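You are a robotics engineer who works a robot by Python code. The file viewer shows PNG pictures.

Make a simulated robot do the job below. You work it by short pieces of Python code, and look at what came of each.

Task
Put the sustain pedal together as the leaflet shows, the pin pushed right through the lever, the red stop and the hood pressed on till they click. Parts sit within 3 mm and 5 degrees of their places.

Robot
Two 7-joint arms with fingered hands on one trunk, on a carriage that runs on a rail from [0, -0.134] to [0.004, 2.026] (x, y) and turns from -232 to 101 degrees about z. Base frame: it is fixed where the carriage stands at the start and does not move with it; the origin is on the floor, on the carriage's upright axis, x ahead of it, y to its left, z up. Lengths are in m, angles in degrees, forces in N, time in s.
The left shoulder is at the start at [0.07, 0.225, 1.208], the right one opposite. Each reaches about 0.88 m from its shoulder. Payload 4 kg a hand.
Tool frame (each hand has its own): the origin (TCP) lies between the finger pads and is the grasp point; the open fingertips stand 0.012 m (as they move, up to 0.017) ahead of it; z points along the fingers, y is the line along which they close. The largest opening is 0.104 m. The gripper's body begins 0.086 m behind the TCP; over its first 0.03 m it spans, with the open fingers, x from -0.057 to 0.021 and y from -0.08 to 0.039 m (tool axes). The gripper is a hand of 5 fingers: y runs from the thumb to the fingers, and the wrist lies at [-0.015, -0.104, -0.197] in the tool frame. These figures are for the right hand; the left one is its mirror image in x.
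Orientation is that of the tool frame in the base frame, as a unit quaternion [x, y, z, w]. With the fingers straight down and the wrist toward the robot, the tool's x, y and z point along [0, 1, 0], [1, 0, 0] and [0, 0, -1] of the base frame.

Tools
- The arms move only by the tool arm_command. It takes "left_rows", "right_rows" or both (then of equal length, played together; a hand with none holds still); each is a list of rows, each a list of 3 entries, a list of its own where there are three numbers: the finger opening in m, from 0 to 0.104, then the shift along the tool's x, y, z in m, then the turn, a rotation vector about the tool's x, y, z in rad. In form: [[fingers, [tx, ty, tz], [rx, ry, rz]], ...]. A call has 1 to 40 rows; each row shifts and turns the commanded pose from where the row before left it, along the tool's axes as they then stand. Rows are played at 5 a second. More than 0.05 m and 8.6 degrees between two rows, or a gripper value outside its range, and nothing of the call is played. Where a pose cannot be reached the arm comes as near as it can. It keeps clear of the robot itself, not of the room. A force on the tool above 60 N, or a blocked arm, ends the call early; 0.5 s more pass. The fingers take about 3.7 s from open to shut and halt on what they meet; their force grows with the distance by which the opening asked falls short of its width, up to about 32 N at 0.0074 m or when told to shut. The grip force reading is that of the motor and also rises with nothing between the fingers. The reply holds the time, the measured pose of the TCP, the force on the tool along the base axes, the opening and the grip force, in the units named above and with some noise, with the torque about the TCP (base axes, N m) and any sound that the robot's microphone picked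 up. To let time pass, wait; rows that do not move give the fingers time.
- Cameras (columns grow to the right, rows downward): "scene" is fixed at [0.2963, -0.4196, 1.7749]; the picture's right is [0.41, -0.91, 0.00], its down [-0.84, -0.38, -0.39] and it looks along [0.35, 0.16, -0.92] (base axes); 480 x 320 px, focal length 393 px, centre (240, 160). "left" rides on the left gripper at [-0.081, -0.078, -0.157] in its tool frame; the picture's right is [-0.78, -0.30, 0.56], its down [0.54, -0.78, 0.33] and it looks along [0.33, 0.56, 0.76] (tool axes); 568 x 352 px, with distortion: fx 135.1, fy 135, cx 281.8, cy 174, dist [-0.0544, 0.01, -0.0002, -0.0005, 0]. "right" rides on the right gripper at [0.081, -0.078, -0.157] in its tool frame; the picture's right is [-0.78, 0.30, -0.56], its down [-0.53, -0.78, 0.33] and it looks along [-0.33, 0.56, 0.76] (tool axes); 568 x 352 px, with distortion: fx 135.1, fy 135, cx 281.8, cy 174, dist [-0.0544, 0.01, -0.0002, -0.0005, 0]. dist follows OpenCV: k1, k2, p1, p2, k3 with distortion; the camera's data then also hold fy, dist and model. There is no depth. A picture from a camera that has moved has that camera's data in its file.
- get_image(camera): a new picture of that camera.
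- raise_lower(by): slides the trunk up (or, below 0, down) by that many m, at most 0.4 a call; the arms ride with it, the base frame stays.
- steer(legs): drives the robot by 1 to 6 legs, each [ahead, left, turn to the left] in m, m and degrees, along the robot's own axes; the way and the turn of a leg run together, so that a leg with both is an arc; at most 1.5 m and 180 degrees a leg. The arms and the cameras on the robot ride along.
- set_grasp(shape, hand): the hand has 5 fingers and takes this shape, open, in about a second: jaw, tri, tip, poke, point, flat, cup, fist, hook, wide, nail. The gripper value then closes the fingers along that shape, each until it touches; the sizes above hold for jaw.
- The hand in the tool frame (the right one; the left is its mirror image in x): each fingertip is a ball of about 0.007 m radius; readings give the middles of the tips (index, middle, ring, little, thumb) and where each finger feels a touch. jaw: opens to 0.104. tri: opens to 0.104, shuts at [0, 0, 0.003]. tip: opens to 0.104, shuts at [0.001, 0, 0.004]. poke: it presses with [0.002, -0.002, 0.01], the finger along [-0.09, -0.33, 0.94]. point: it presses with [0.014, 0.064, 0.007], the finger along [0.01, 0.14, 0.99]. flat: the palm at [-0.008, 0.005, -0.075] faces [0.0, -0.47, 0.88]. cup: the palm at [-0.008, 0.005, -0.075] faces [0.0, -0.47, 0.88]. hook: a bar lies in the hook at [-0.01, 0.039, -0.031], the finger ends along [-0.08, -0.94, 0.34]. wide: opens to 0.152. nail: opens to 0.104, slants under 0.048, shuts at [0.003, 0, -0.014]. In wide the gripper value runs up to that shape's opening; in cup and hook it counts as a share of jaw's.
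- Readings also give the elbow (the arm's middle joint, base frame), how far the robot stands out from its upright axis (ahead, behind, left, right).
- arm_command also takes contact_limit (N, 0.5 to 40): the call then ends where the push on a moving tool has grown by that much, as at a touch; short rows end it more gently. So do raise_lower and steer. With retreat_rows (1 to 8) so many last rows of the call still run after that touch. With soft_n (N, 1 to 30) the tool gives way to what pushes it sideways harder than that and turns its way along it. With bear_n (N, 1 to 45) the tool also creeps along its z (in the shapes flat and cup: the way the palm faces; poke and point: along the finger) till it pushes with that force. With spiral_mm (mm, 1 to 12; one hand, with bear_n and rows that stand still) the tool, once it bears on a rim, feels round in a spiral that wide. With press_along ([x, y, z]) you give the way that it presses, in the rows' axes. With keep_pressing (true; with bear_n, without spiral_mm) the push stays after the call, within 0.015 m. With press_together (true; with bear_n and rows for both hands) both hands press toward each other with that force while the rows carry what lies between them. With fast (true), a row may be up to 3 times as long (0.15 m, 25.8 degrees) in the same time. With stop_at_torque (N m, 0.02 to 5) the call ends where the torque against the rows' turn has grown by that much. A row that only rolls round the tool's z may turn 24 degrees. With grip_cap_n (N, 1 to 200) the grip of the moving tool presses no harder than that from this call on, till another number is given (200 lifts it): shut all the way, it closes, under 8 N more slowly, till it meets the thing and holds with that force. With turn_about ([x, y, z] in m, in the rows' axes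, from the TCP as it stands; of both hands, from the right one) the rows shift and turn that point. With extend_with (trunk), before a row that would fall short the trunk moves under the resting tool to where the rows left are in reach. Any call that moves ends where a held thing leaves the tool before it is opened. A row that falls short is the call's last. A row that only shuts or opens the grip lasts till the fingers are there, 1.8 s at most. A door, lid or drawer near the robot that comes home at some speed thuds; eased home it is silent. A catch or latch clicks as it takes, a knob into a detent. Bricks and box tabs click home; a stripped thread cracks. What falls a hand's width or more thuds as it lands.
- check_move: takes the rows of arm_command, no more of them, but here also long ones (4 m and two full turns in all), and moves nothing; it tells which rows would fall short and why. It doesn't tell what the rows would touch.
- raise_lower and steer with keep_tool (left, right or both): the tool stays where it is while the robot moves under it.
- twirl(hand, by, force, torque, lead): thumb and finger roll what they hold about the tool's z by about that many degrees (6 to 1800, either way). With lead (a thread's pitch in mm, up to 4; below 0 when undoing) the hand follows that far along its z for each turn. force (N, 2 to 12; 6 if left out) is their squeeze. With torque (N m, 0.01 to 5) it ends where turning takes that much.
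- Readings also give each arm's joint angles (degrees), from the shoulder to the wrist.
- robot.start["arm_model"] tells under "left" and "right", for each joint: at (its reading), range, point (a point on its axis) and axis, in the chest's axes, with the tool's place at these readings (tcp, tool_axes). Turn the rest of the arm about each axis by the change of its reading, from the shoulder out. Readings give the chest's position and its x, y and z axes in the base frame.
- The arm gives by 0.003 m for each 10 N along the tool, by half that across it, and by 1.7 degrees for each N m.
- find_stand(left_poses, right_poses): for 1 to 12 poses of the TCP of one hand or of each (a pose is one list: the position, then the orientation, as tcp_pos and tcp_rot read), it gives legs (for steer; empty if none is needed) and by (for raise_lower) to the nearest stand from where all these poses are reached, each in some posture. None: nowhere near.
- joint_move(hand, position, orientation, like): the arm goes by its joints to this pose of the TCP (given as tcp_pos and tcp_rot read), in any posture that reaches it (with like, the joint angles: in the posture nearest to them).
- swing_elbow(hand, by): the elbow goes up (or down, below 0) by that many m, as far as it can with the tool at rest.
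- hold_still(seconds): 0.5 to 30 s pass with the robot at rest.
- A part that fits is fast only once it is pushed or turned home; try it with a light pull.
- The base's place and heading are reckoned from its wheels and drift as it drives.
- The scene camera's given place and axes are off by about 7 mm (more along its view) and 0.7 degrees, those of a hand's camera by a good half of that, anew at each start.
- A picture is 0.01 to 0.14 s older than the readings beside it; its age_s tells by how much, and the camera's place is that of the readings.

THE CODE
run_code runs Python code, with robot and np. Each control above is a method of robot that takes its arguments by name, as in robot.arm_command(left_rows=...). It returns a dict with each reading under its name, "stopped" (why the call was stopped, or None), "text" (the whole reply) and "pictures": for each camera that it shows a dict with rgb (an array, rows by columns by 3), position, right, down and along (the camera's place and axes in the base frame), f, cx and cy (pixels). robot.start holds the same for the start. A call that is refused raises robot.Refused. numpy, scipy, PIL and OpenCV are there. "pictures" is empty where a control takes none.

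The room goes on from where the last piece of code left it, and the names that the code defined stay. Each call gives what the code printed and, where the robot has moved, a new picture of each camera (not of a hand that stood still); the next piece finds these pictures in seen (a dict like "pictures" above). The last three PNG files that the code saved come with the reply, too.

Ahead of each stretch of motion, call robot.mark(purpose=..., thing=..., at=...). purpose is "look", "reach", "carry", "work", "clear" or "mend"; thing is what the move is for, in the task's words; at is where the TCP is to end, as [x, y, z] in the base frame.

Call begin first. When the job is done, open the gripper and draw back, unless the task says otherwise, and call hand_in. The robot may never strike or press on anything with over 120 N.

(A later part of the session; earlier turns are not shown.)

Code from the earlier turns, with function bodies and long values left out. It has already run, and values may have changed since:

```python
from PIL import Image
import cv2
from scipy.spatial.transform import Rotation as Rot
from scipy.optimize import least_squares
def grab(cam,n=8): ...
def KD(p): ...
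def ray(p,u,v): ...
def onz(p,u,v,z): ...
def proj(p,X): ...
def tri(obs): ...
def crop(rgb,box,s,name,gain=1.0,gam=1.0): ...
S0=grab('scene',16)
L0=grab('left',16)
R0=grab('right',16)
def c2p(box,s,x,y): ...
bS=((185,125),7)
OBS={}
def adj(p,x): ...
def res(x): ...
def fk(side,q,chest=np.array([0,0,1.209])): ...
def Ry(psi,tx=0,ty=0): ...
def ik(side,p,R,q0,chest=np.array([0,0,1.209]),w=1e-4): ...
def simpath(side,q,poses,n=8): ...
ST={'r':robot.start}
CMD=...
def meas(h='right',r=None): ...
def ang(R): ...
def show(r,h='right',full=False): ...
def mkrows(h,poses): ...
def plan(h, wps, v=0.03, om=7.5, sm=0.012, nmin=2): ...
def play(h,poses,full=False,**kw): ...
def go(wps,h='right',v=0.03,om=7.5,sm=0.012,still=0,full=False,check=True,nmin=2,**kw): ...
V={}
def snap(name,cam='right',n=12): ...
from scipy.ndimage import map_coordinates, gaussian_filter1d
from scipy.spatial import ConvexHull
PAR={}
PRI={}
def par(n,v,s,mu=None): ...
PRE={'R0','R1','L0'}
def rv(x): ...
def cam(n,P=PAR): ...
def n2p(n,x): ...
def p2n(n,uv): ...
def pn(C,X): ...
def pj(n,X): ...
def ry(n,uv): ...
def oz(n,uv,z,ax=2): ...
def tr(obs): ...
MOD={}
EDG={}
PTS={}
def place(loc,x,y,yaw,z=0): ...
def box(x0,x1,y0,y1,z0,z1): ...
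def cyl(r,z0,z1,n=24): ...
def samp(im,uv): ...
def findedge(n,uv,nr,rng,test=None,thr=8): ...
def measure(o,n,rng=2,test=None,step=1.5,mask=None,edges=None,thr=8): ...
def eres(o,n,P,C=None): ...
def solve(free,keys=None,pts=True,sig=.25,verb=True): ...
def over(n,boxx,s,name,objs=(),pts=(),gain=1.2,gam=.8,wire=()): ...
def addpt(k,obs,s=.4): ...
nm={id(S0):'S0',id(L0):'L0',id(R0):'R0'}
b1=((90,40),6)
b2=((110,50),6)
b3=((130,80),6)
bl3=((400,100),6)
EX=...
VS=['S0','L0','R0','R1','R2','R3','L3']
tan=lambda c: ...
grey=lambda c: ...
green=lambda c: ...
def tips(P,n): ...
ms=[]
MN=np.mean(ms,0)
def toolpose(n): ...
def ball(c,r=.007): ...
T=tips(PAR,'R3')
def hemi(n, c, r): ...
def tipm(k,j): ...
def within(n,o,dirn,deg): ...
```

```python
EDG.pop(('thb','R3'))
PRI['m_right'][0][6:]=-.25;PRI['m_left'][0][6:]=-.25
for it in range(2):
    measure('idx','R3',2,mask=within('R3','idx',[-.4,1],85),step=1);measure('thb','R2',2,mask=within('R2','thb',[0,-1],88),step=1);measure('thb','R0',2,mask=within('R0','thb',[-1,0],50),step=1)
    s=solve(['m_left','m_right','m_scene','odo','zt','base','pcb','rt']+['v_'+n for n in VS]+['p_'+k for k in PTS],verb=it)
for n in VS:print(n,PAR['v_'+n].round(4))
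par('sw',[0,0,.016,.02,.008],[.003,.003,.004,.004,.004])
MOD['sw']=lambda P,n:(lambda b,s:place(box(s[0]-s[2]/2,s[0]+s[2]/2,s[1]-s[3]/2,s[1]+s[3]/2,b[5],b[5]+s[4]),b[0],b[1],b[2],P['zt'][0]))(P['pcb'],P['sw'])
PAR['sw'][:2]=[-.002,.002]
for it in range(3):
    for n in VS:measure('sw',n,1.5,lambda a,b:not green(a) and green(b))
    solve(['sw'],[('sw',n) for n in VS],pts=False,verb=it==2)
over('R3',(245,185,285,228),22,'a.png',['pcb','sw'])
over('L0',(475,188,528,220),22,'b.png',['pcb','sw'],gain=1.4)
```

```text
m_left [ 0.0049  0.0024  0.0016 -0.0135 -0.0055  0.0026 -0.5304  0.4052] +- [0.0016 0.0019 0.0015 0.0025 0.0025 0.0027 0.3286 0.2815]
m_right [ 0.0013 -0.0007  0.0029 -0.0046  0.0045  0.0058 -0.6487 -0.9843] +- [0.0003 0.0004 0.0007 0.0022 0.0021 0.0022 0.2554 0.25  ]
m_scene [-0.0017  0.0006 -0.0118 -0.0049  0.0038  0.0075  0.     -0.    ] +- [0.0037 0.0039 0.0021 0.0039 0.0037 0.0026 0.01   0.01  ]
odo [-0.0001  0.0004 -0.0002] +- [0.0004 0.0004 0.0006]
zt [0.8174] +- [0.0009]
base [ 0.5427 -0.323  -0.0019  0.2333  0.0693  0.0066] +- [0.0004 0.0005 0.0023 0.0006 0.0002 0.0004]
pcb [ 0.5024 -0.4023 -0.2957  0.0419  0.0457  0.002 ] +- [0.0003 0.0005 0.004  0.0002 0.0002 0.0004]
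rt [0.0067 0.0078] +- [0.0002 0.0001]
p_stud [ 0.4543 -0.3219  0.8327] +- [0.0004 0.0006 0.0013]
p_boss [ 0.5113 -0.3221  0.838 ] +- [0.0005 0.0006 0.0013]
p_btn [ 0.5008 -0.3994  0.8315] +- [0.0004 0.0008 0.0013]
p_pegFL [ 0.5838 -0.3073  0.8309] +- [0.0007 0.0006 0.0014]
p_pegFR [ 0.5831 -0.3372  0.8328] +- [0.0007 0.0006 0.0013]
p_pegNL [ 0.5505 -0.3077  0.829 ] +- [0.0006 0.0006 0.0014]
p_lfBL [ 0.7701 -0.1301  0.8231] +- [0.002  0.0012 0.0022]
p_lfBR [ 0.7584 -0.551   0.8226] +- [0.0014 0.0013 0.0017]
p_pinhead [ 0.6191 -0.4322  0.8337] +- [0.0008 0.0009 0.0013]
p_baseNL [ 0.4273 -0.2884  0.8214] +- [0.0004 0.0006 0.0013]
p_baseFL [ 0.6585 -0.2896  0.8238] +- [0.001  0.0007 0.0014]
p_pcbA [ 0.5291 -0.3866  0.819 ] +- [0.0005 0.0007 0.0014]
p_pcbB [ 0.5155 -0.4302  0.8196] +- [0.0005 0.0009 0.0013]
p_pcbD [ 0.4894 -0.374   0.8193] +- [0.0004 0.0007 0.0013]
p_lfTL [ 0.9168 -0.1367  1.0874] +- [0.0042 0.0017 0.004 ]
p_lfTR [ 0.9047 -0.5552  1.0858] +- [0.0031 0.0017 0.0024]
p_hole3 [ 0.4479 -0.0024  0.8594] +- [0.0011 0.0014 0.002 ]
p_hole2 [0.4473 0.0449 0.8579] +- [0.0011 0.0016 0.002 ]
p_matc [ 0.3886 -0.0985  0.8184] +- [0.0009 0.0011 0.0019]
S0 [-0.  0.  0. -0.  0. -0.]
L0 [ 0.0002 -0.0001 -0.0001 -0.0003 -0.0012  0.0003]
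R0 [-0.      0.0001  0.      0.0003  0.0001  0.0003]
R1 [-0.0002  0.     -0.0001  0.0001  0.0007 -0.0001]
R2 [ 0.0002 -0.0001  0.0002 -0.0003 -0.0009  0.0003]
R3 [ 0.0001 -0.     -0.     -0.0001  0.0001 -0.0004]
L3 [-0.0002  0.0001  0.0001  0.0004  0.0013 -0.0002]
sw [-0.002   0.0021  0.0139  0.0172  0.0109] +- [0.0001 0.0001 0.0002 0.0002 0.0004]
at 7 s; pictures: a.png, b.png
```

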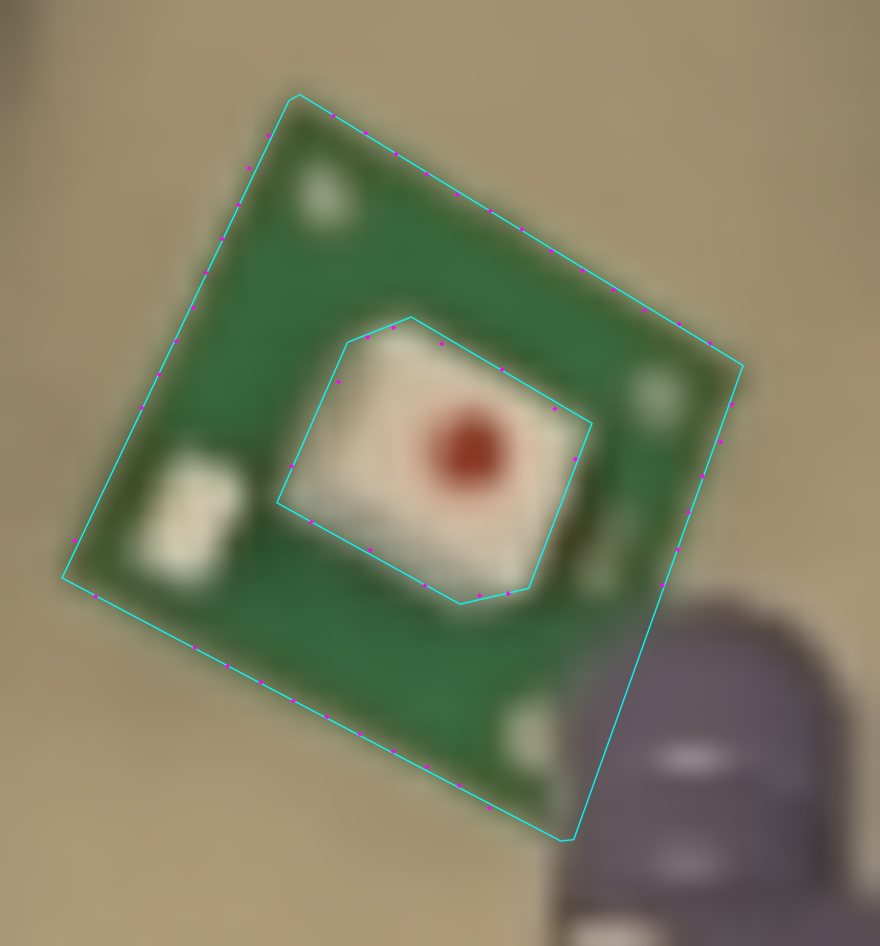

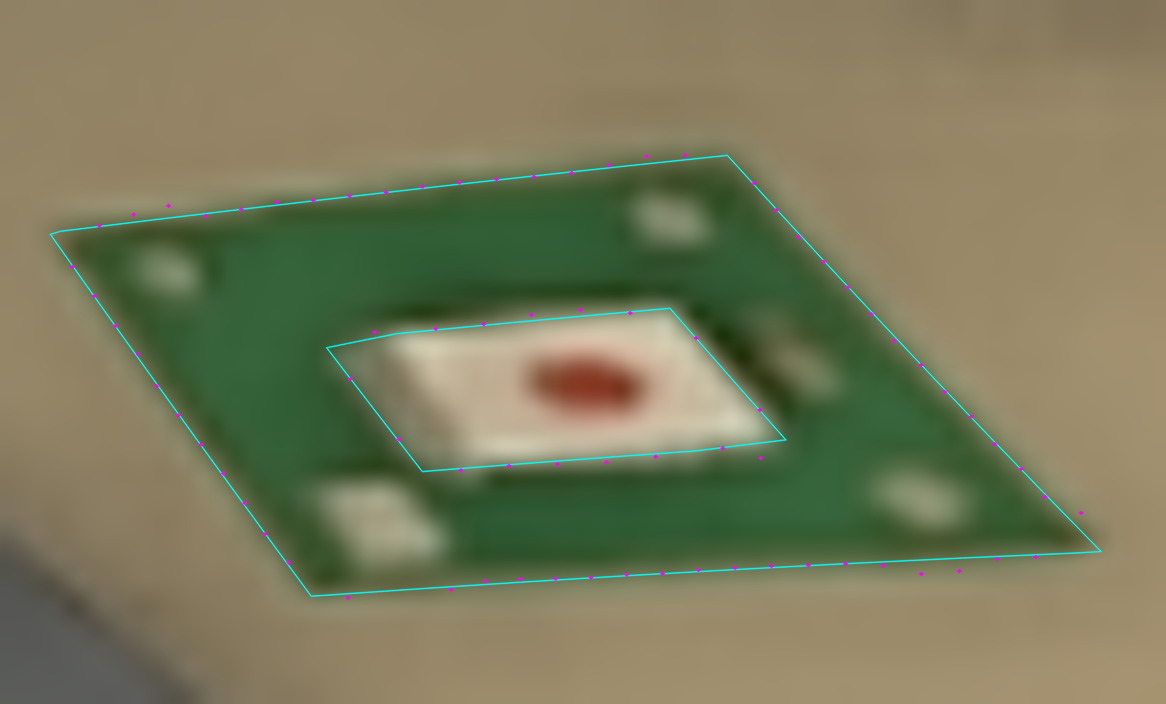

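```python
for n in ['L0','L2','L3']:
    p,R=meas('left',V[n]['rd']);cam(n);print(n,(R.T@(V[n]['position']-p)).round(4),V[n]['position'],p)
print({k:v['position'] for k,v in ST['r']['pictures'].items()},V['R3']['position'],seen['right']['position'])
for n in ['R0','R1','R2','R3']:
    rd=V[n]['rd'];a=fk('right',rd['right_joint angles'],np.zeros(3))[0]@np.array(rd['chest axes'])+rd['chest position']
    print(n,toolpose(n)[0].round(4),rd['right_tcp_pos'],a.round(4),ang(toolpose(n)[1]),ang(meas('right',rd)[1]))
def loc(X,b): 
    d=np.array(X)[:2]-b[:2];c,s=np.cos(b[2]),np.sin(b[2]);return np.array([c*d[0]+s*d[1],-s*d[0]+c*d[1]])
zp=PAR['zt'][0]+.001
for n,b,cs in(('R3',((245,185),22),[(324,196),(658,399)]),('L0',((475,188),22),[(167,272),(670,219),(921,502)]),('S0',bS,[(570,704),(645,767),(591,832)])):
    print(n,[loc(oz(n,c2p(*b,*c),zp),PAR['pcb']).round(4) for c in cs])
for k in('stud','boss','pegFL','pegFR','pegNL'):print(k,loc(PAR['p_'+k],PAR['base']).round(4))
par('hood',[.588,-.505,np.radians(-15),.165,.062,.045],[.01,.01,.1,.01,.01,.01])
MOD['hood']=lambda P,n:(lambda b:place(box(-b[3]/2,b[3]/2,-b[4]/2,b[4]/2,0,b[5]),b[0],b[1],b[2],P['zt'][0]))(P['hood'])
for it in range(3):
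    for n in ['S0','L0','R0','R1','L3']:measure('hood',n,3,lambda a,b:a.max()<60 and tan(b))
    solve(['hood'],[('hood',n) for n in VS],pts=False,verb=it==2)
over('S0',(280,170,370,260),12,'a.png',['hood'])
over('L0',(460,100,568,200),10,'b.png',['hood'])
```

```text
L0 [-0.0812 -0.0769 -0.1566] [ 0.5517 -0.1325  1.3847] [ 0.6284 -0.0511  1.2281]
L2 [-0.0828 -0.0771 -0.1571] [ 0.5516 -0.063   1.3853] [0.6282 0.0202 1.2282]
L3 [-0.0814 -0.0749 -0.157 ] [ 0.5533 -0.0599  1.3856] [0.628  0.0217 1.2286]
{} [ 0.4502 -0.2949  1.0331] [ 0.4502 -0.2949  1.0331]
R0 [ 0.3429 -0.4725  1.11  ] [0.3416, -0.4724, 1.11] [ 0.3411 -0.4719  1.1112] [-0.03 -0.01 -0.07] [-0.   -0.08 -0.08]
R1 [ 0.4424 -0.4237  1.0023] [0.4424, -0.4244, 1.0014] [ 0.4416 -0.4237  1.0013] [-10.82   0.48  -0.03] [-10.71   0.57  -0.03]
R2 [ 0.4425 -0.3534  0.9998] [0.4428, -0.353, 0.9996] [ 0.4417 -0.3537  1.0004] [-10.7    0.61   0.05] [-10.71   0.65   0.06]
R3 [ 0.503  -0.3949  0.8765] [0.5023, -0.394, 0.8755] [ 0.5027 -0.3948  0.8759] [-15.89   0.01  -0.26] [-16.01  -0.05  -0.25]
R3 [array([0.015 , 0.0171]), array([ 0.0148, -0.017 ])]
L0 [array([0.015, 0.017]), array([ 0.015, -0.017]), array([-0.0154, -0.0168])]
S0 [array([0.0151, 0.0172]), array([ 0.0149, -0.0171]), array([-0.0152, -0.017 ])]
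stud [-0.0884  0.001 ]
boss [-0.0313  0.0009]
pegFL [0.041  0.0158]
pegFR [ 0.0404 -0.0141]
pegNL [0.0078 0.0153]
hood [ 0.5931 -0.5089 -0.2487  0.157   0.0639  0.0417] +- [0.0001 0.0001 0.0011 0.0002 0.0001 0.0002]
at 7 s; pictures: a.png, b.png
```

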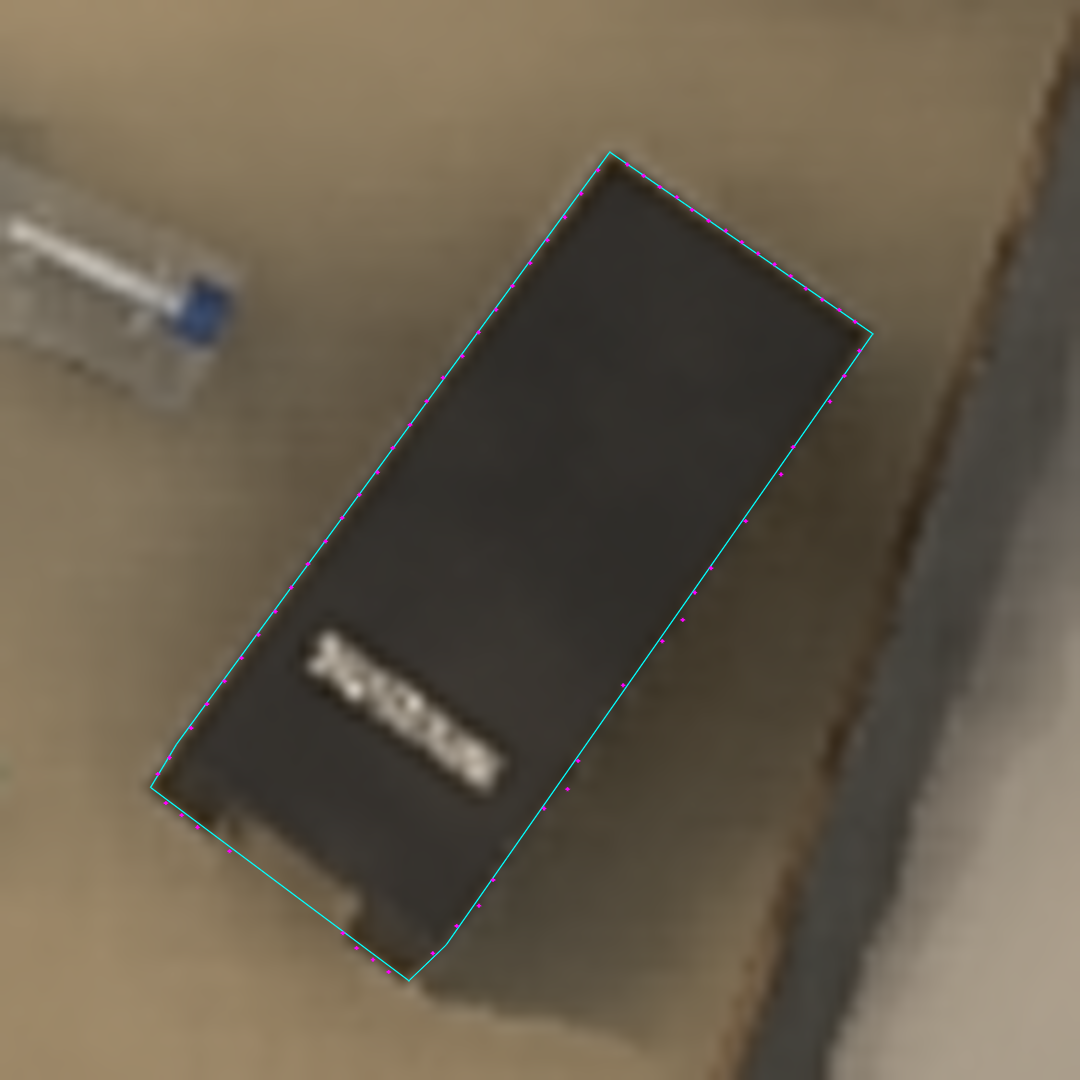

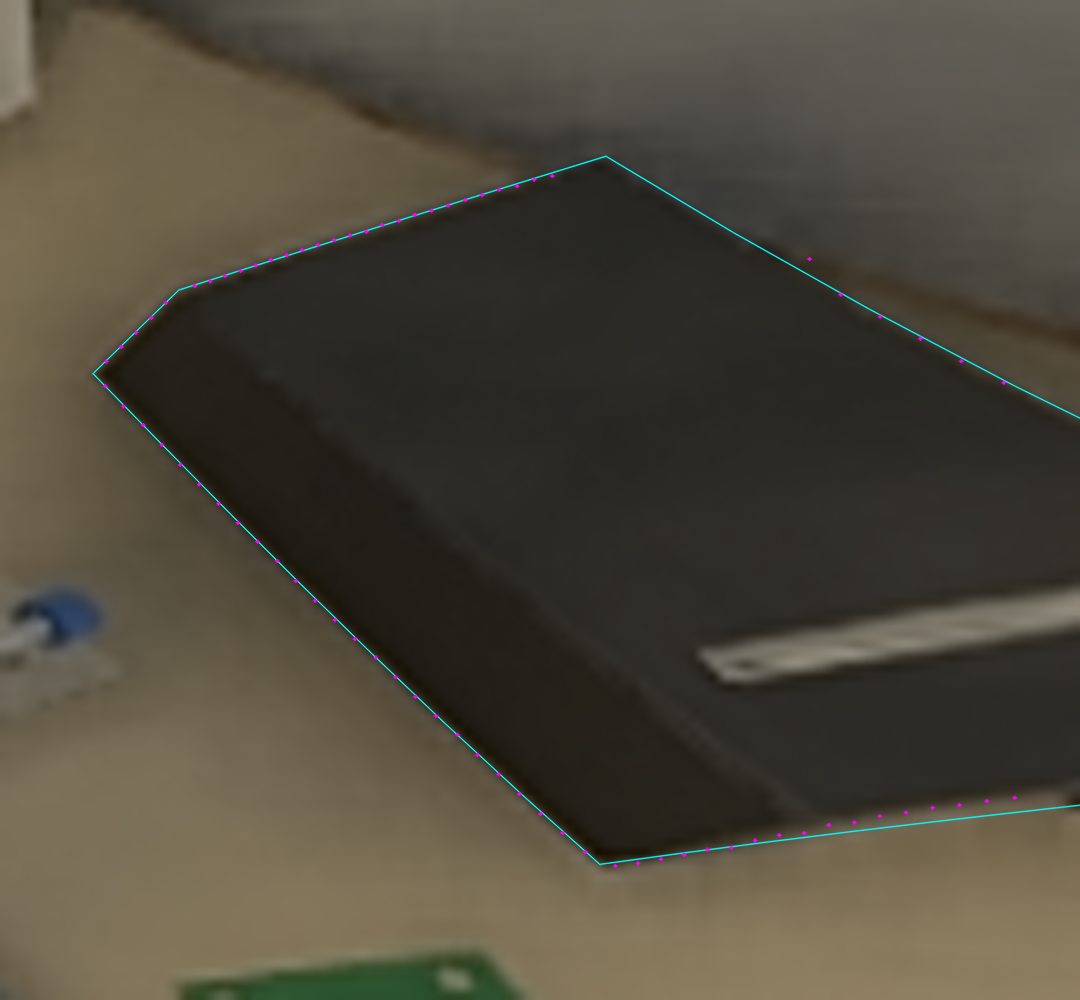

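```python
def fkpose(rd,h):
    a,R,_=fk(h,rd[h+'_joint angles'],np.zeros(3));A=np.array(rd['chest axes']).T
    return A@a+rd['chest position'],A@R
def fuse(n):
    q=V[n]
    if q['cam']=='scene' or 'pos_raw' in q:return
    h=q['cam'];cam(n);q['pos_raw']=q['position'].copy();p,R=meas(h,q['rd']);mo=np.array([.081 if h=='right' else -.081,-.0777,-.157])
    q['position']=.3*q['position']+.45*(p+R@mo)+.25*(fkpose(q['rd'],h)[0]+R@mo);q.pop('tips',None)
    PRI['v_'+n][1][:]=[.0004]*3+[.001]*3
MN[1]=-.0777
for n in V:fuse(n)
_snap=snap
def snap(name,cam_='right',n=12):
    q=_snap(name,cam_,n);fuse(name);return q
s=solve(['m_left','m_right','m_scene','odo','zt','base','pcb','rt','hood','sw']+['v_'+n for n in VS]+['p_'+k for k in PTS],verb=False)
print({k:PAR[k].round(4) for k in('m_right','zt','base','pcb','hood','sw')})
c=MOD['sw'](PAR,0).mean(0);psi=np.degrees(PAR['pcb'][2]);Rg=Ry(psi);g=c-Rg@[.001,0,0];print(c,psi)
robot.mark(purpose='reach',thing='green switch board',at=[g[0],g[1],.831])
show(robot.set_grasp(shape='tip',hand='right'))
r=go([([g[0],g[1],.846],Rg,.022)],v=.003)
print(r['right_fingertips'])
q=snap('R4');over('R4',(230,150,330,250),12,'a.png',['pcb','sw','idx','thb'])
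```

```text
{'m_right': array([ 0.0014, -0.0007,  0.0027, -0.006 ,  0.0052,  0.0068, -0.46  , -0.9399]), 'zt': array([0.8166]), 'base': array([ 0.5424, -0.3228, -0.0031,  0.2334,  0.0694,  0.0068]), 'pcb': array([ 0.502 , -0.4019, -0.2969,  0.0417,  0.0455,  0.0028]), 'hood': array([ 0.5926, -0.5088, -0.2503,  0.157 ,  0.0639,  0.042 ]), 'sw': array([-0.002 ,  0.0021,  0.014 ,  0.0174,  0.0105])}
[ 0.50069273 -0.39934671  0.82458989] -17.00911360528957
t 7.5 stop None pos [ 0.5024 -0.3942  0.8755] zyx [-16.01  -0.05  -0.25] F [0.1, -0.5, -0.7] T [0.01, -0.01, -0.01] w 0.0969 ff 0.0 elb [0.0862, -0.4545, 1.0464]
    stops so far: 1
t 11.8 stop None pos [ 0.5003 -0.4001  0.846 ] zyx [-16.99   0.02  -0.16] F [0.1, -0.3, -0.1] T [0.02, -0.01, 0.0] w 0.0215 ff 0.0 elb [0.0826, -0.4452, 1.037]
    right joints allow a turn about the tool's z of: [140.0, -190.0]
    stops so far: 1
[[-0.0004, 0.0179, 0.0039], [-0.0095, -0.0052, -0.0469], [-0.0246, -0.0078, -0.0548], [-0.0374, -0.0079, -0.0622], [0.0, -0.0192, 0.0037]]
at 12 s; pictures: scene, right, a.png
```

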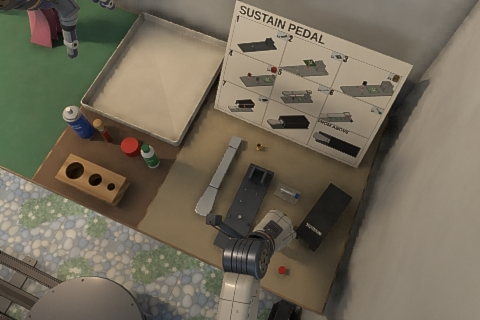

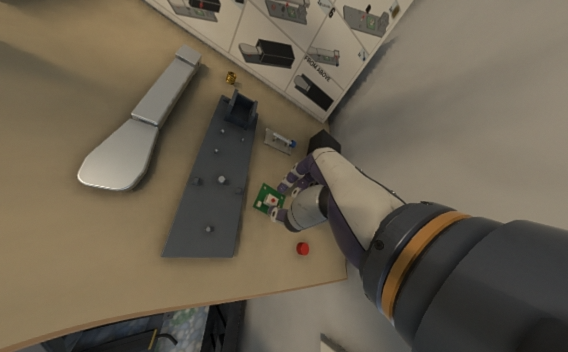

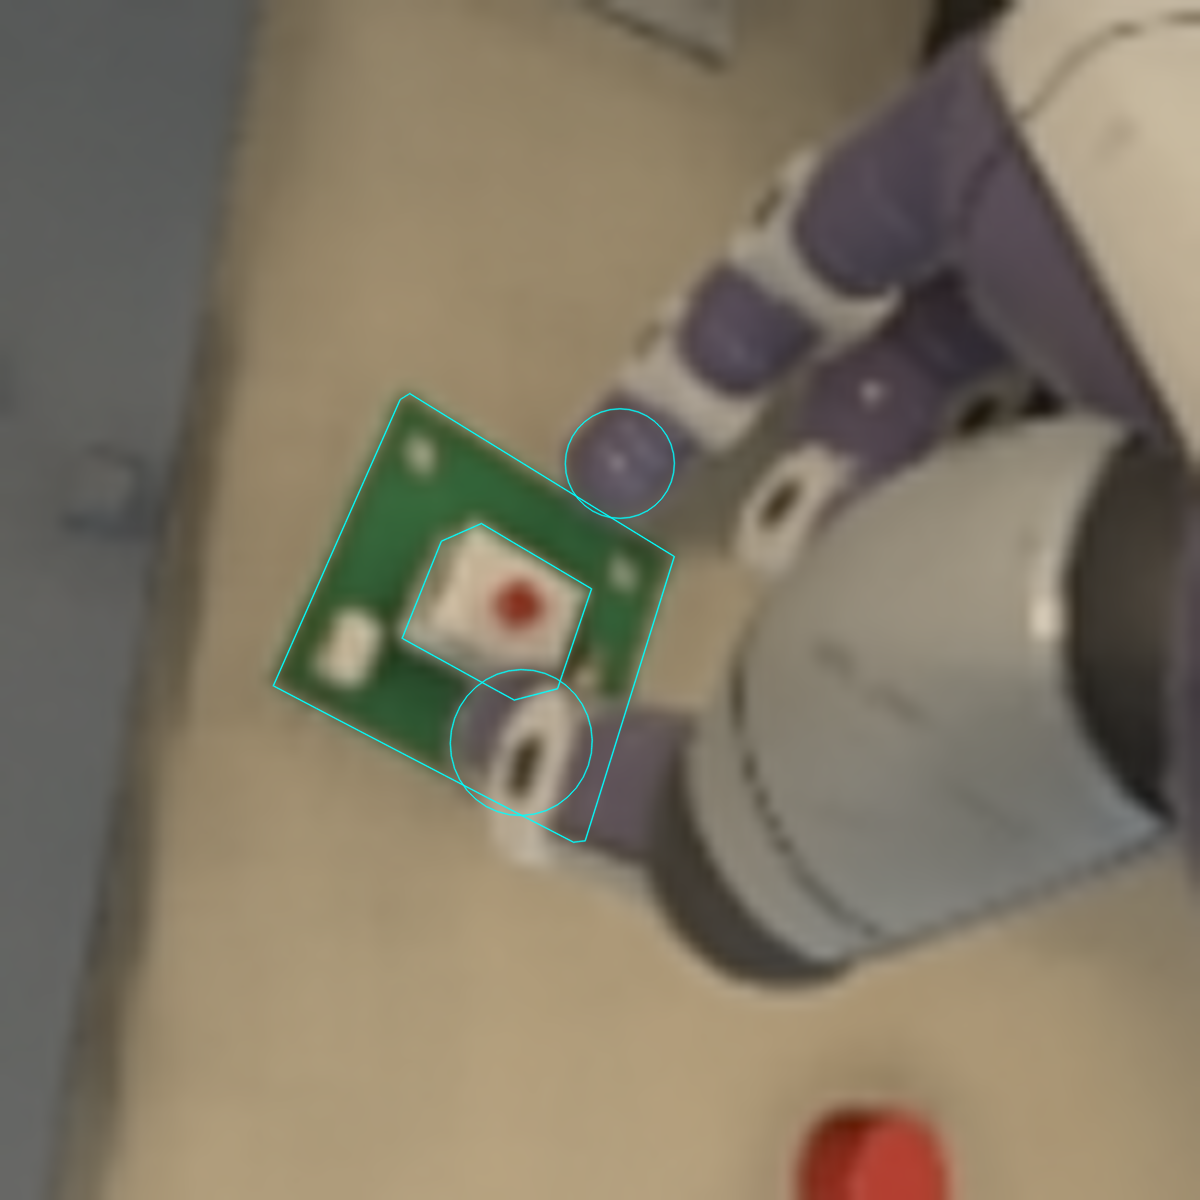

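```python
g=c-Rg@[0,0,0]
poses=plan('right',[([g[0],g[1],.835],Rg,None)],v=.005)+[(np.array([g[0],g[1],z]),Rg,.022) for z in np.arange(.834,.8269,-.001)]
r=play('right',poses,contact_limit=2.5)
print(r['right_fingertips'],fkpose(r,'right')[0])
```

```text
t 14.3 stop stopped in row 10 (right hand): the force on the tool changed by as much as was asked; the commanded pose now lies on the row's line, as far along as the tool got pos [ 0.5005 -0.3977  0.8335] zyx [-16.99  -0.14  -0.18] F [-0.4, 0.0, 1.3] T [0.01, -0.04, 0.02] w 0.02 ff 0.0 elb [0.0807, -0.4425, 1.0294]
    right_touch: [[0.003, 0.02, 0.0128], -, -, -, -]
    right joints allow a turn about the tool's z of: [80.0, -190.0]
    stops so far: 1
    stopped in row 10 (right hand): the force on the tool changed by as much as was asked; the commanded pose now lies on the row's line, as far along as the tool got
[[0.0006, 0.0186, 0.005], [-0.0095, -0.0052, -0.0469], [-0.0246, -0.0078, -0.0548], [-0.0374, -0.0079, -0.0622], [0.0, -0.0192, 0.0037]] [ 0.49999457 -0.39807318  0.83458391]
at 14 s; pictures: scene, right
```

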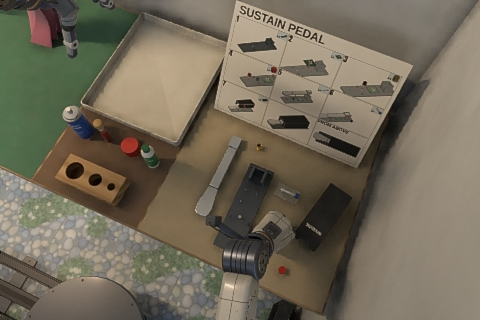

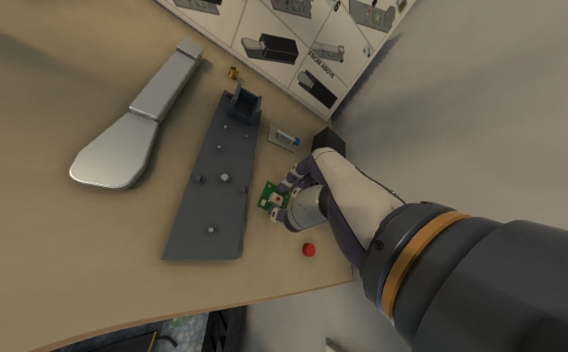

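```python
q=snap('R5')
CMD['right']=[np.array([g[0],g[1],.8337]),Rg,.022]
p=np.array([g[0],g[1],.8340])
r=play('right',[(p,Rg,0.0)]*3,grip_cap_n=8)
print(r['right_fingertips'],fkpose(r,'right')[0])
q=snap('R6');over('R6',(230,150,330,250),12,'a.png',['pcb','sw','idx','thb'])
over('R5',(140,50,330,270),6,'b.png',['pcb','base'])
```

```text
t 16.1 stop None pos [ 0.5006 -0.3997  0.8337] zyx [-16.99   0.02  -0.16] F [0.4, 0.3, 0.8] T [-0.01, -0.01, -0.01] w 0.015 ff 8.5 elb [0.0807, -0.4425, 1.0294]
    left_mean force: [0.11, -0.27, -0.17]
    right_mean force: [0.0, 0.0, 0.19]
    right_touch: [[0.001, 0.0074, 0.0037], -, -, -, [0.0011, -0.0085, 0.003]]
    right joints allow a turn about the tool's z of: [80.0, -190.0]
    stops so far: 1
[[0.0004, 0.0124, 0.0029], [-0.0077, -0.0034, -0.0564], [-0.0254, -0.006, -0.0646], [-0.0366, -0.0051, -0.0689], [-0.0004, -0.0132, 0.0029]] [ 0.50066171 -0.39900164  0.83380016]
at 16 s; pictures: scene, right, a.png, b.png
```

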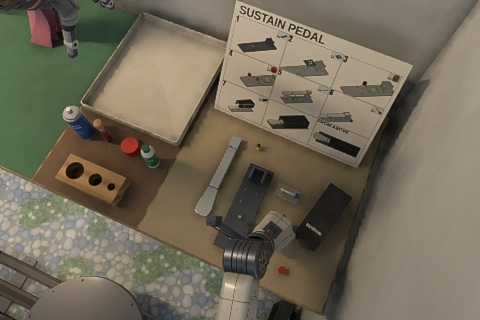

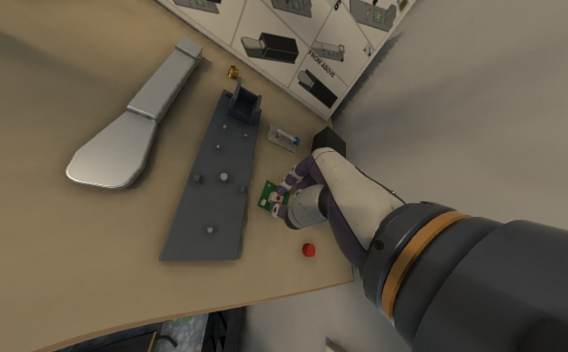

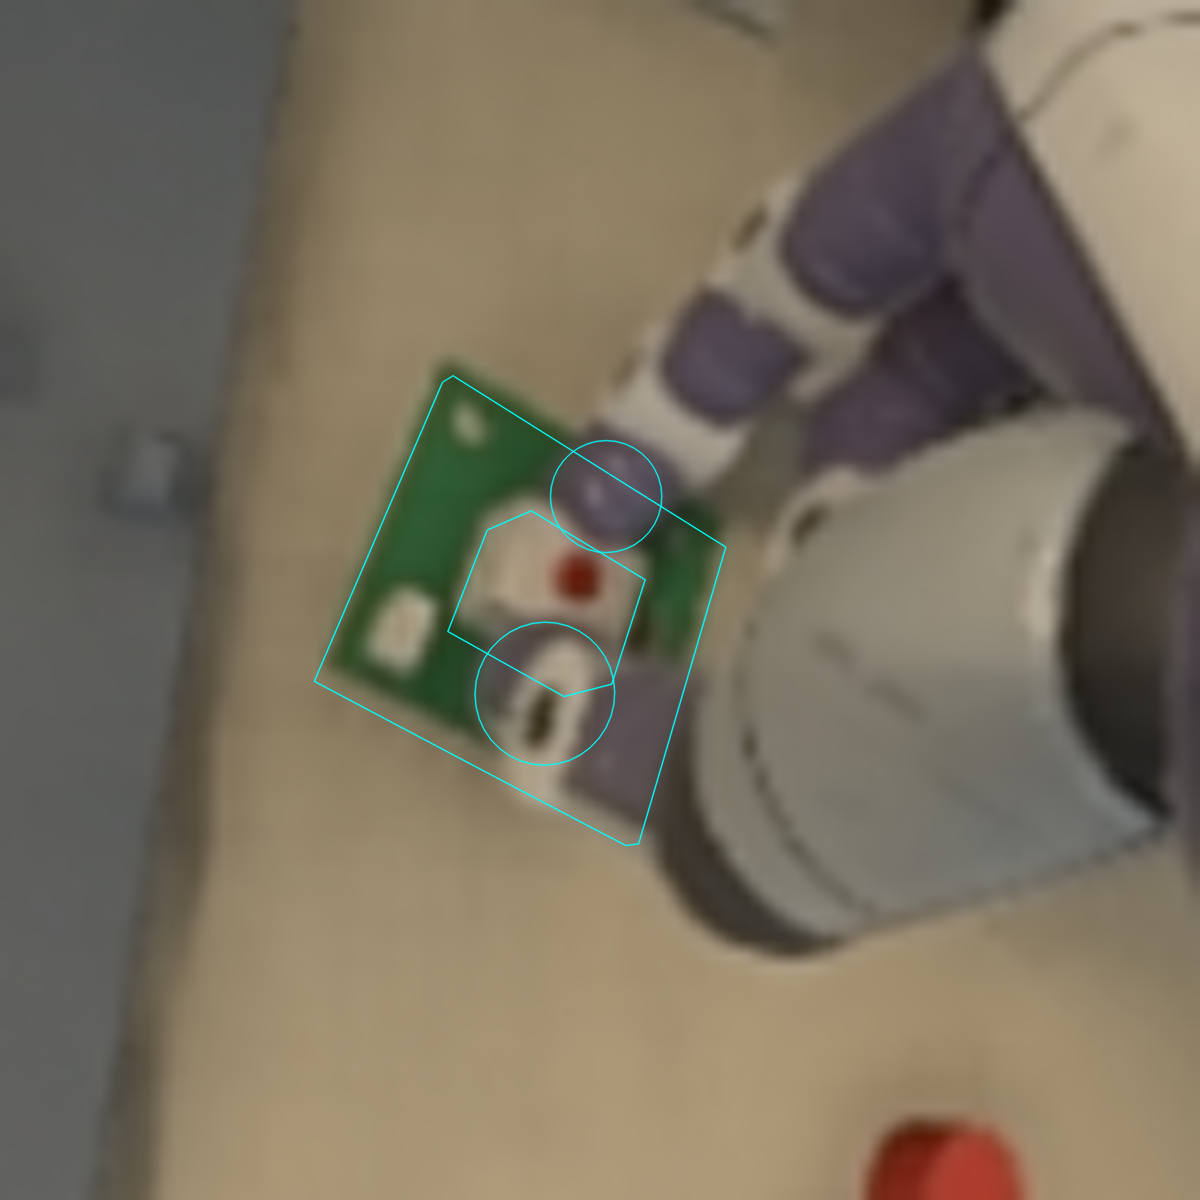

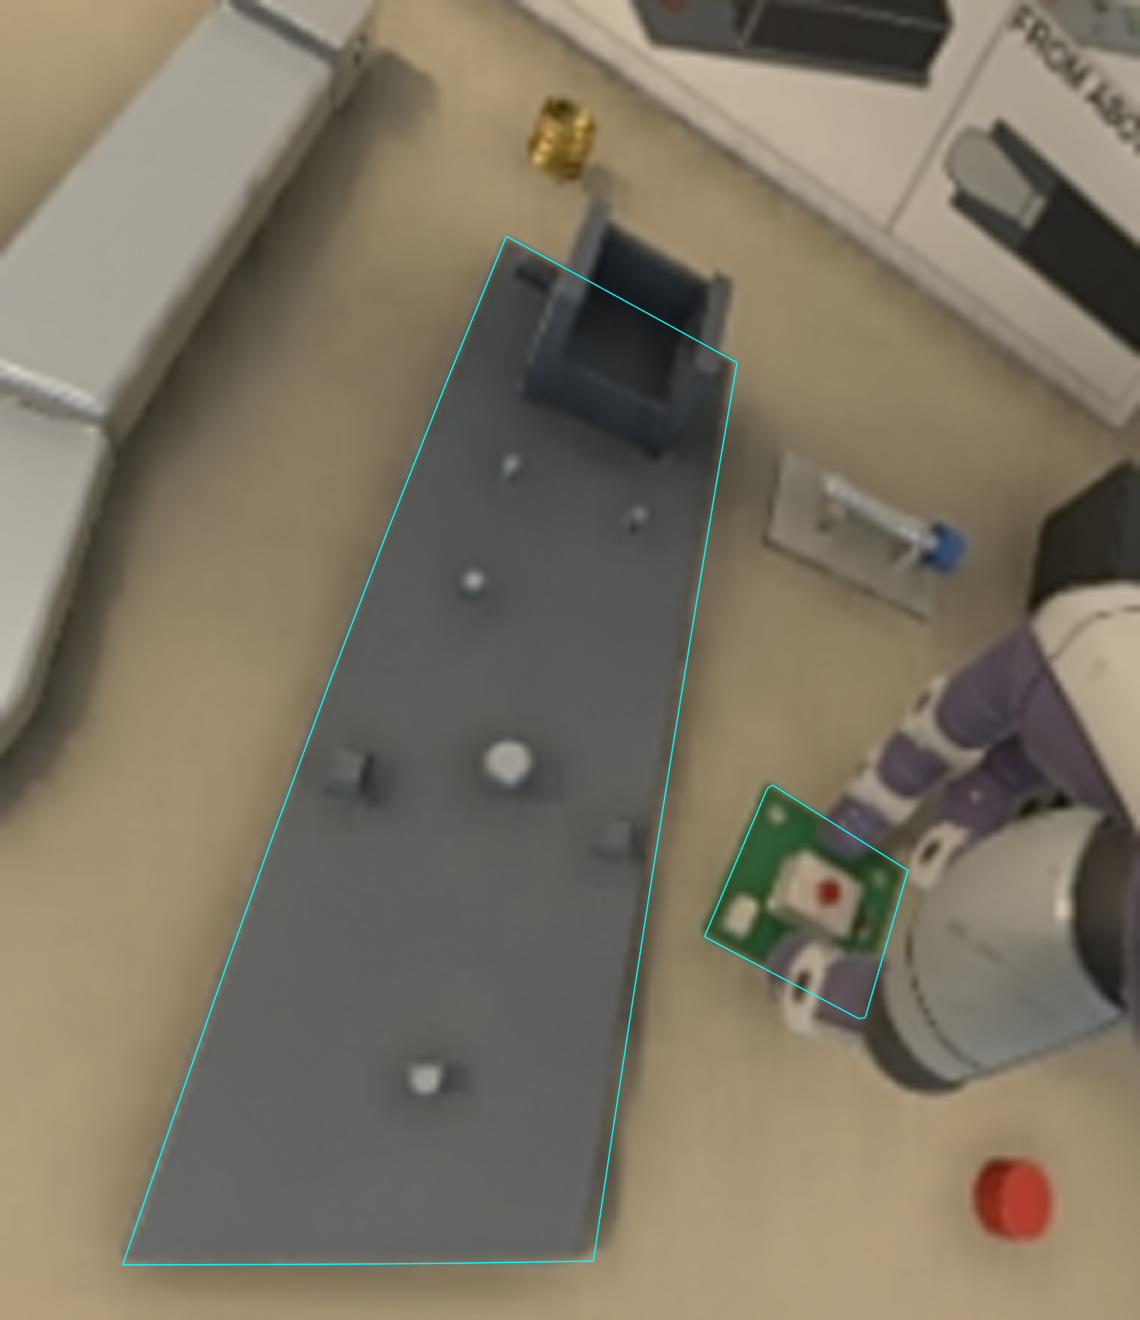

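```python
Rp=Ry(88)
tp=np.array([.5648,-.3242,.857])
robot.mark(purpose='carry',thing='green switch board',at=[.5648,-.3242,.840])
r=go([([g[0],g[1],.856],Rg,0.),([.53,-.365,.868],Ry(35),0.),(tp+[0,0,.006],Rp,0.),(tp,Rp,0.)],v=.01,sm=.006)
q=snap('R7');over('R7',(160,90,360,330),6,'a.png',['base'],pts=[PAR['p_'+k] for k in('stud','boss','pegFL','pegFR','pegNL')])
q=snap('S7','scene');crop(q['fl'],(200,140,320,270),9,'b.png',1.3,.8)
q=snap('L7','left');crop(q['fl'],(410,130,568,260),8,'c.png',1.4,.8)
```

```text
t 20.4 stop None pos [ 0.5645 -0.3234  0.8589] zyx [88.28  0.11  0.12] F [1.0, -0.5, 0.7] T [-0.01, -0.04, -0.01] w 0.0149 ff 7.9 elb [0.2612, -0.3846, 1.0474]
    right_touch: [[0.0009, 0.0065, 0.0042], -, -, -, [0.0019, -0.008, 0.0023]]
    right joints allow a turn about the tool's z of: [290.0, -90.0]
    stops so far: 1
at 20 s; pictures: scene, right, a.png, b.png, c.png
```

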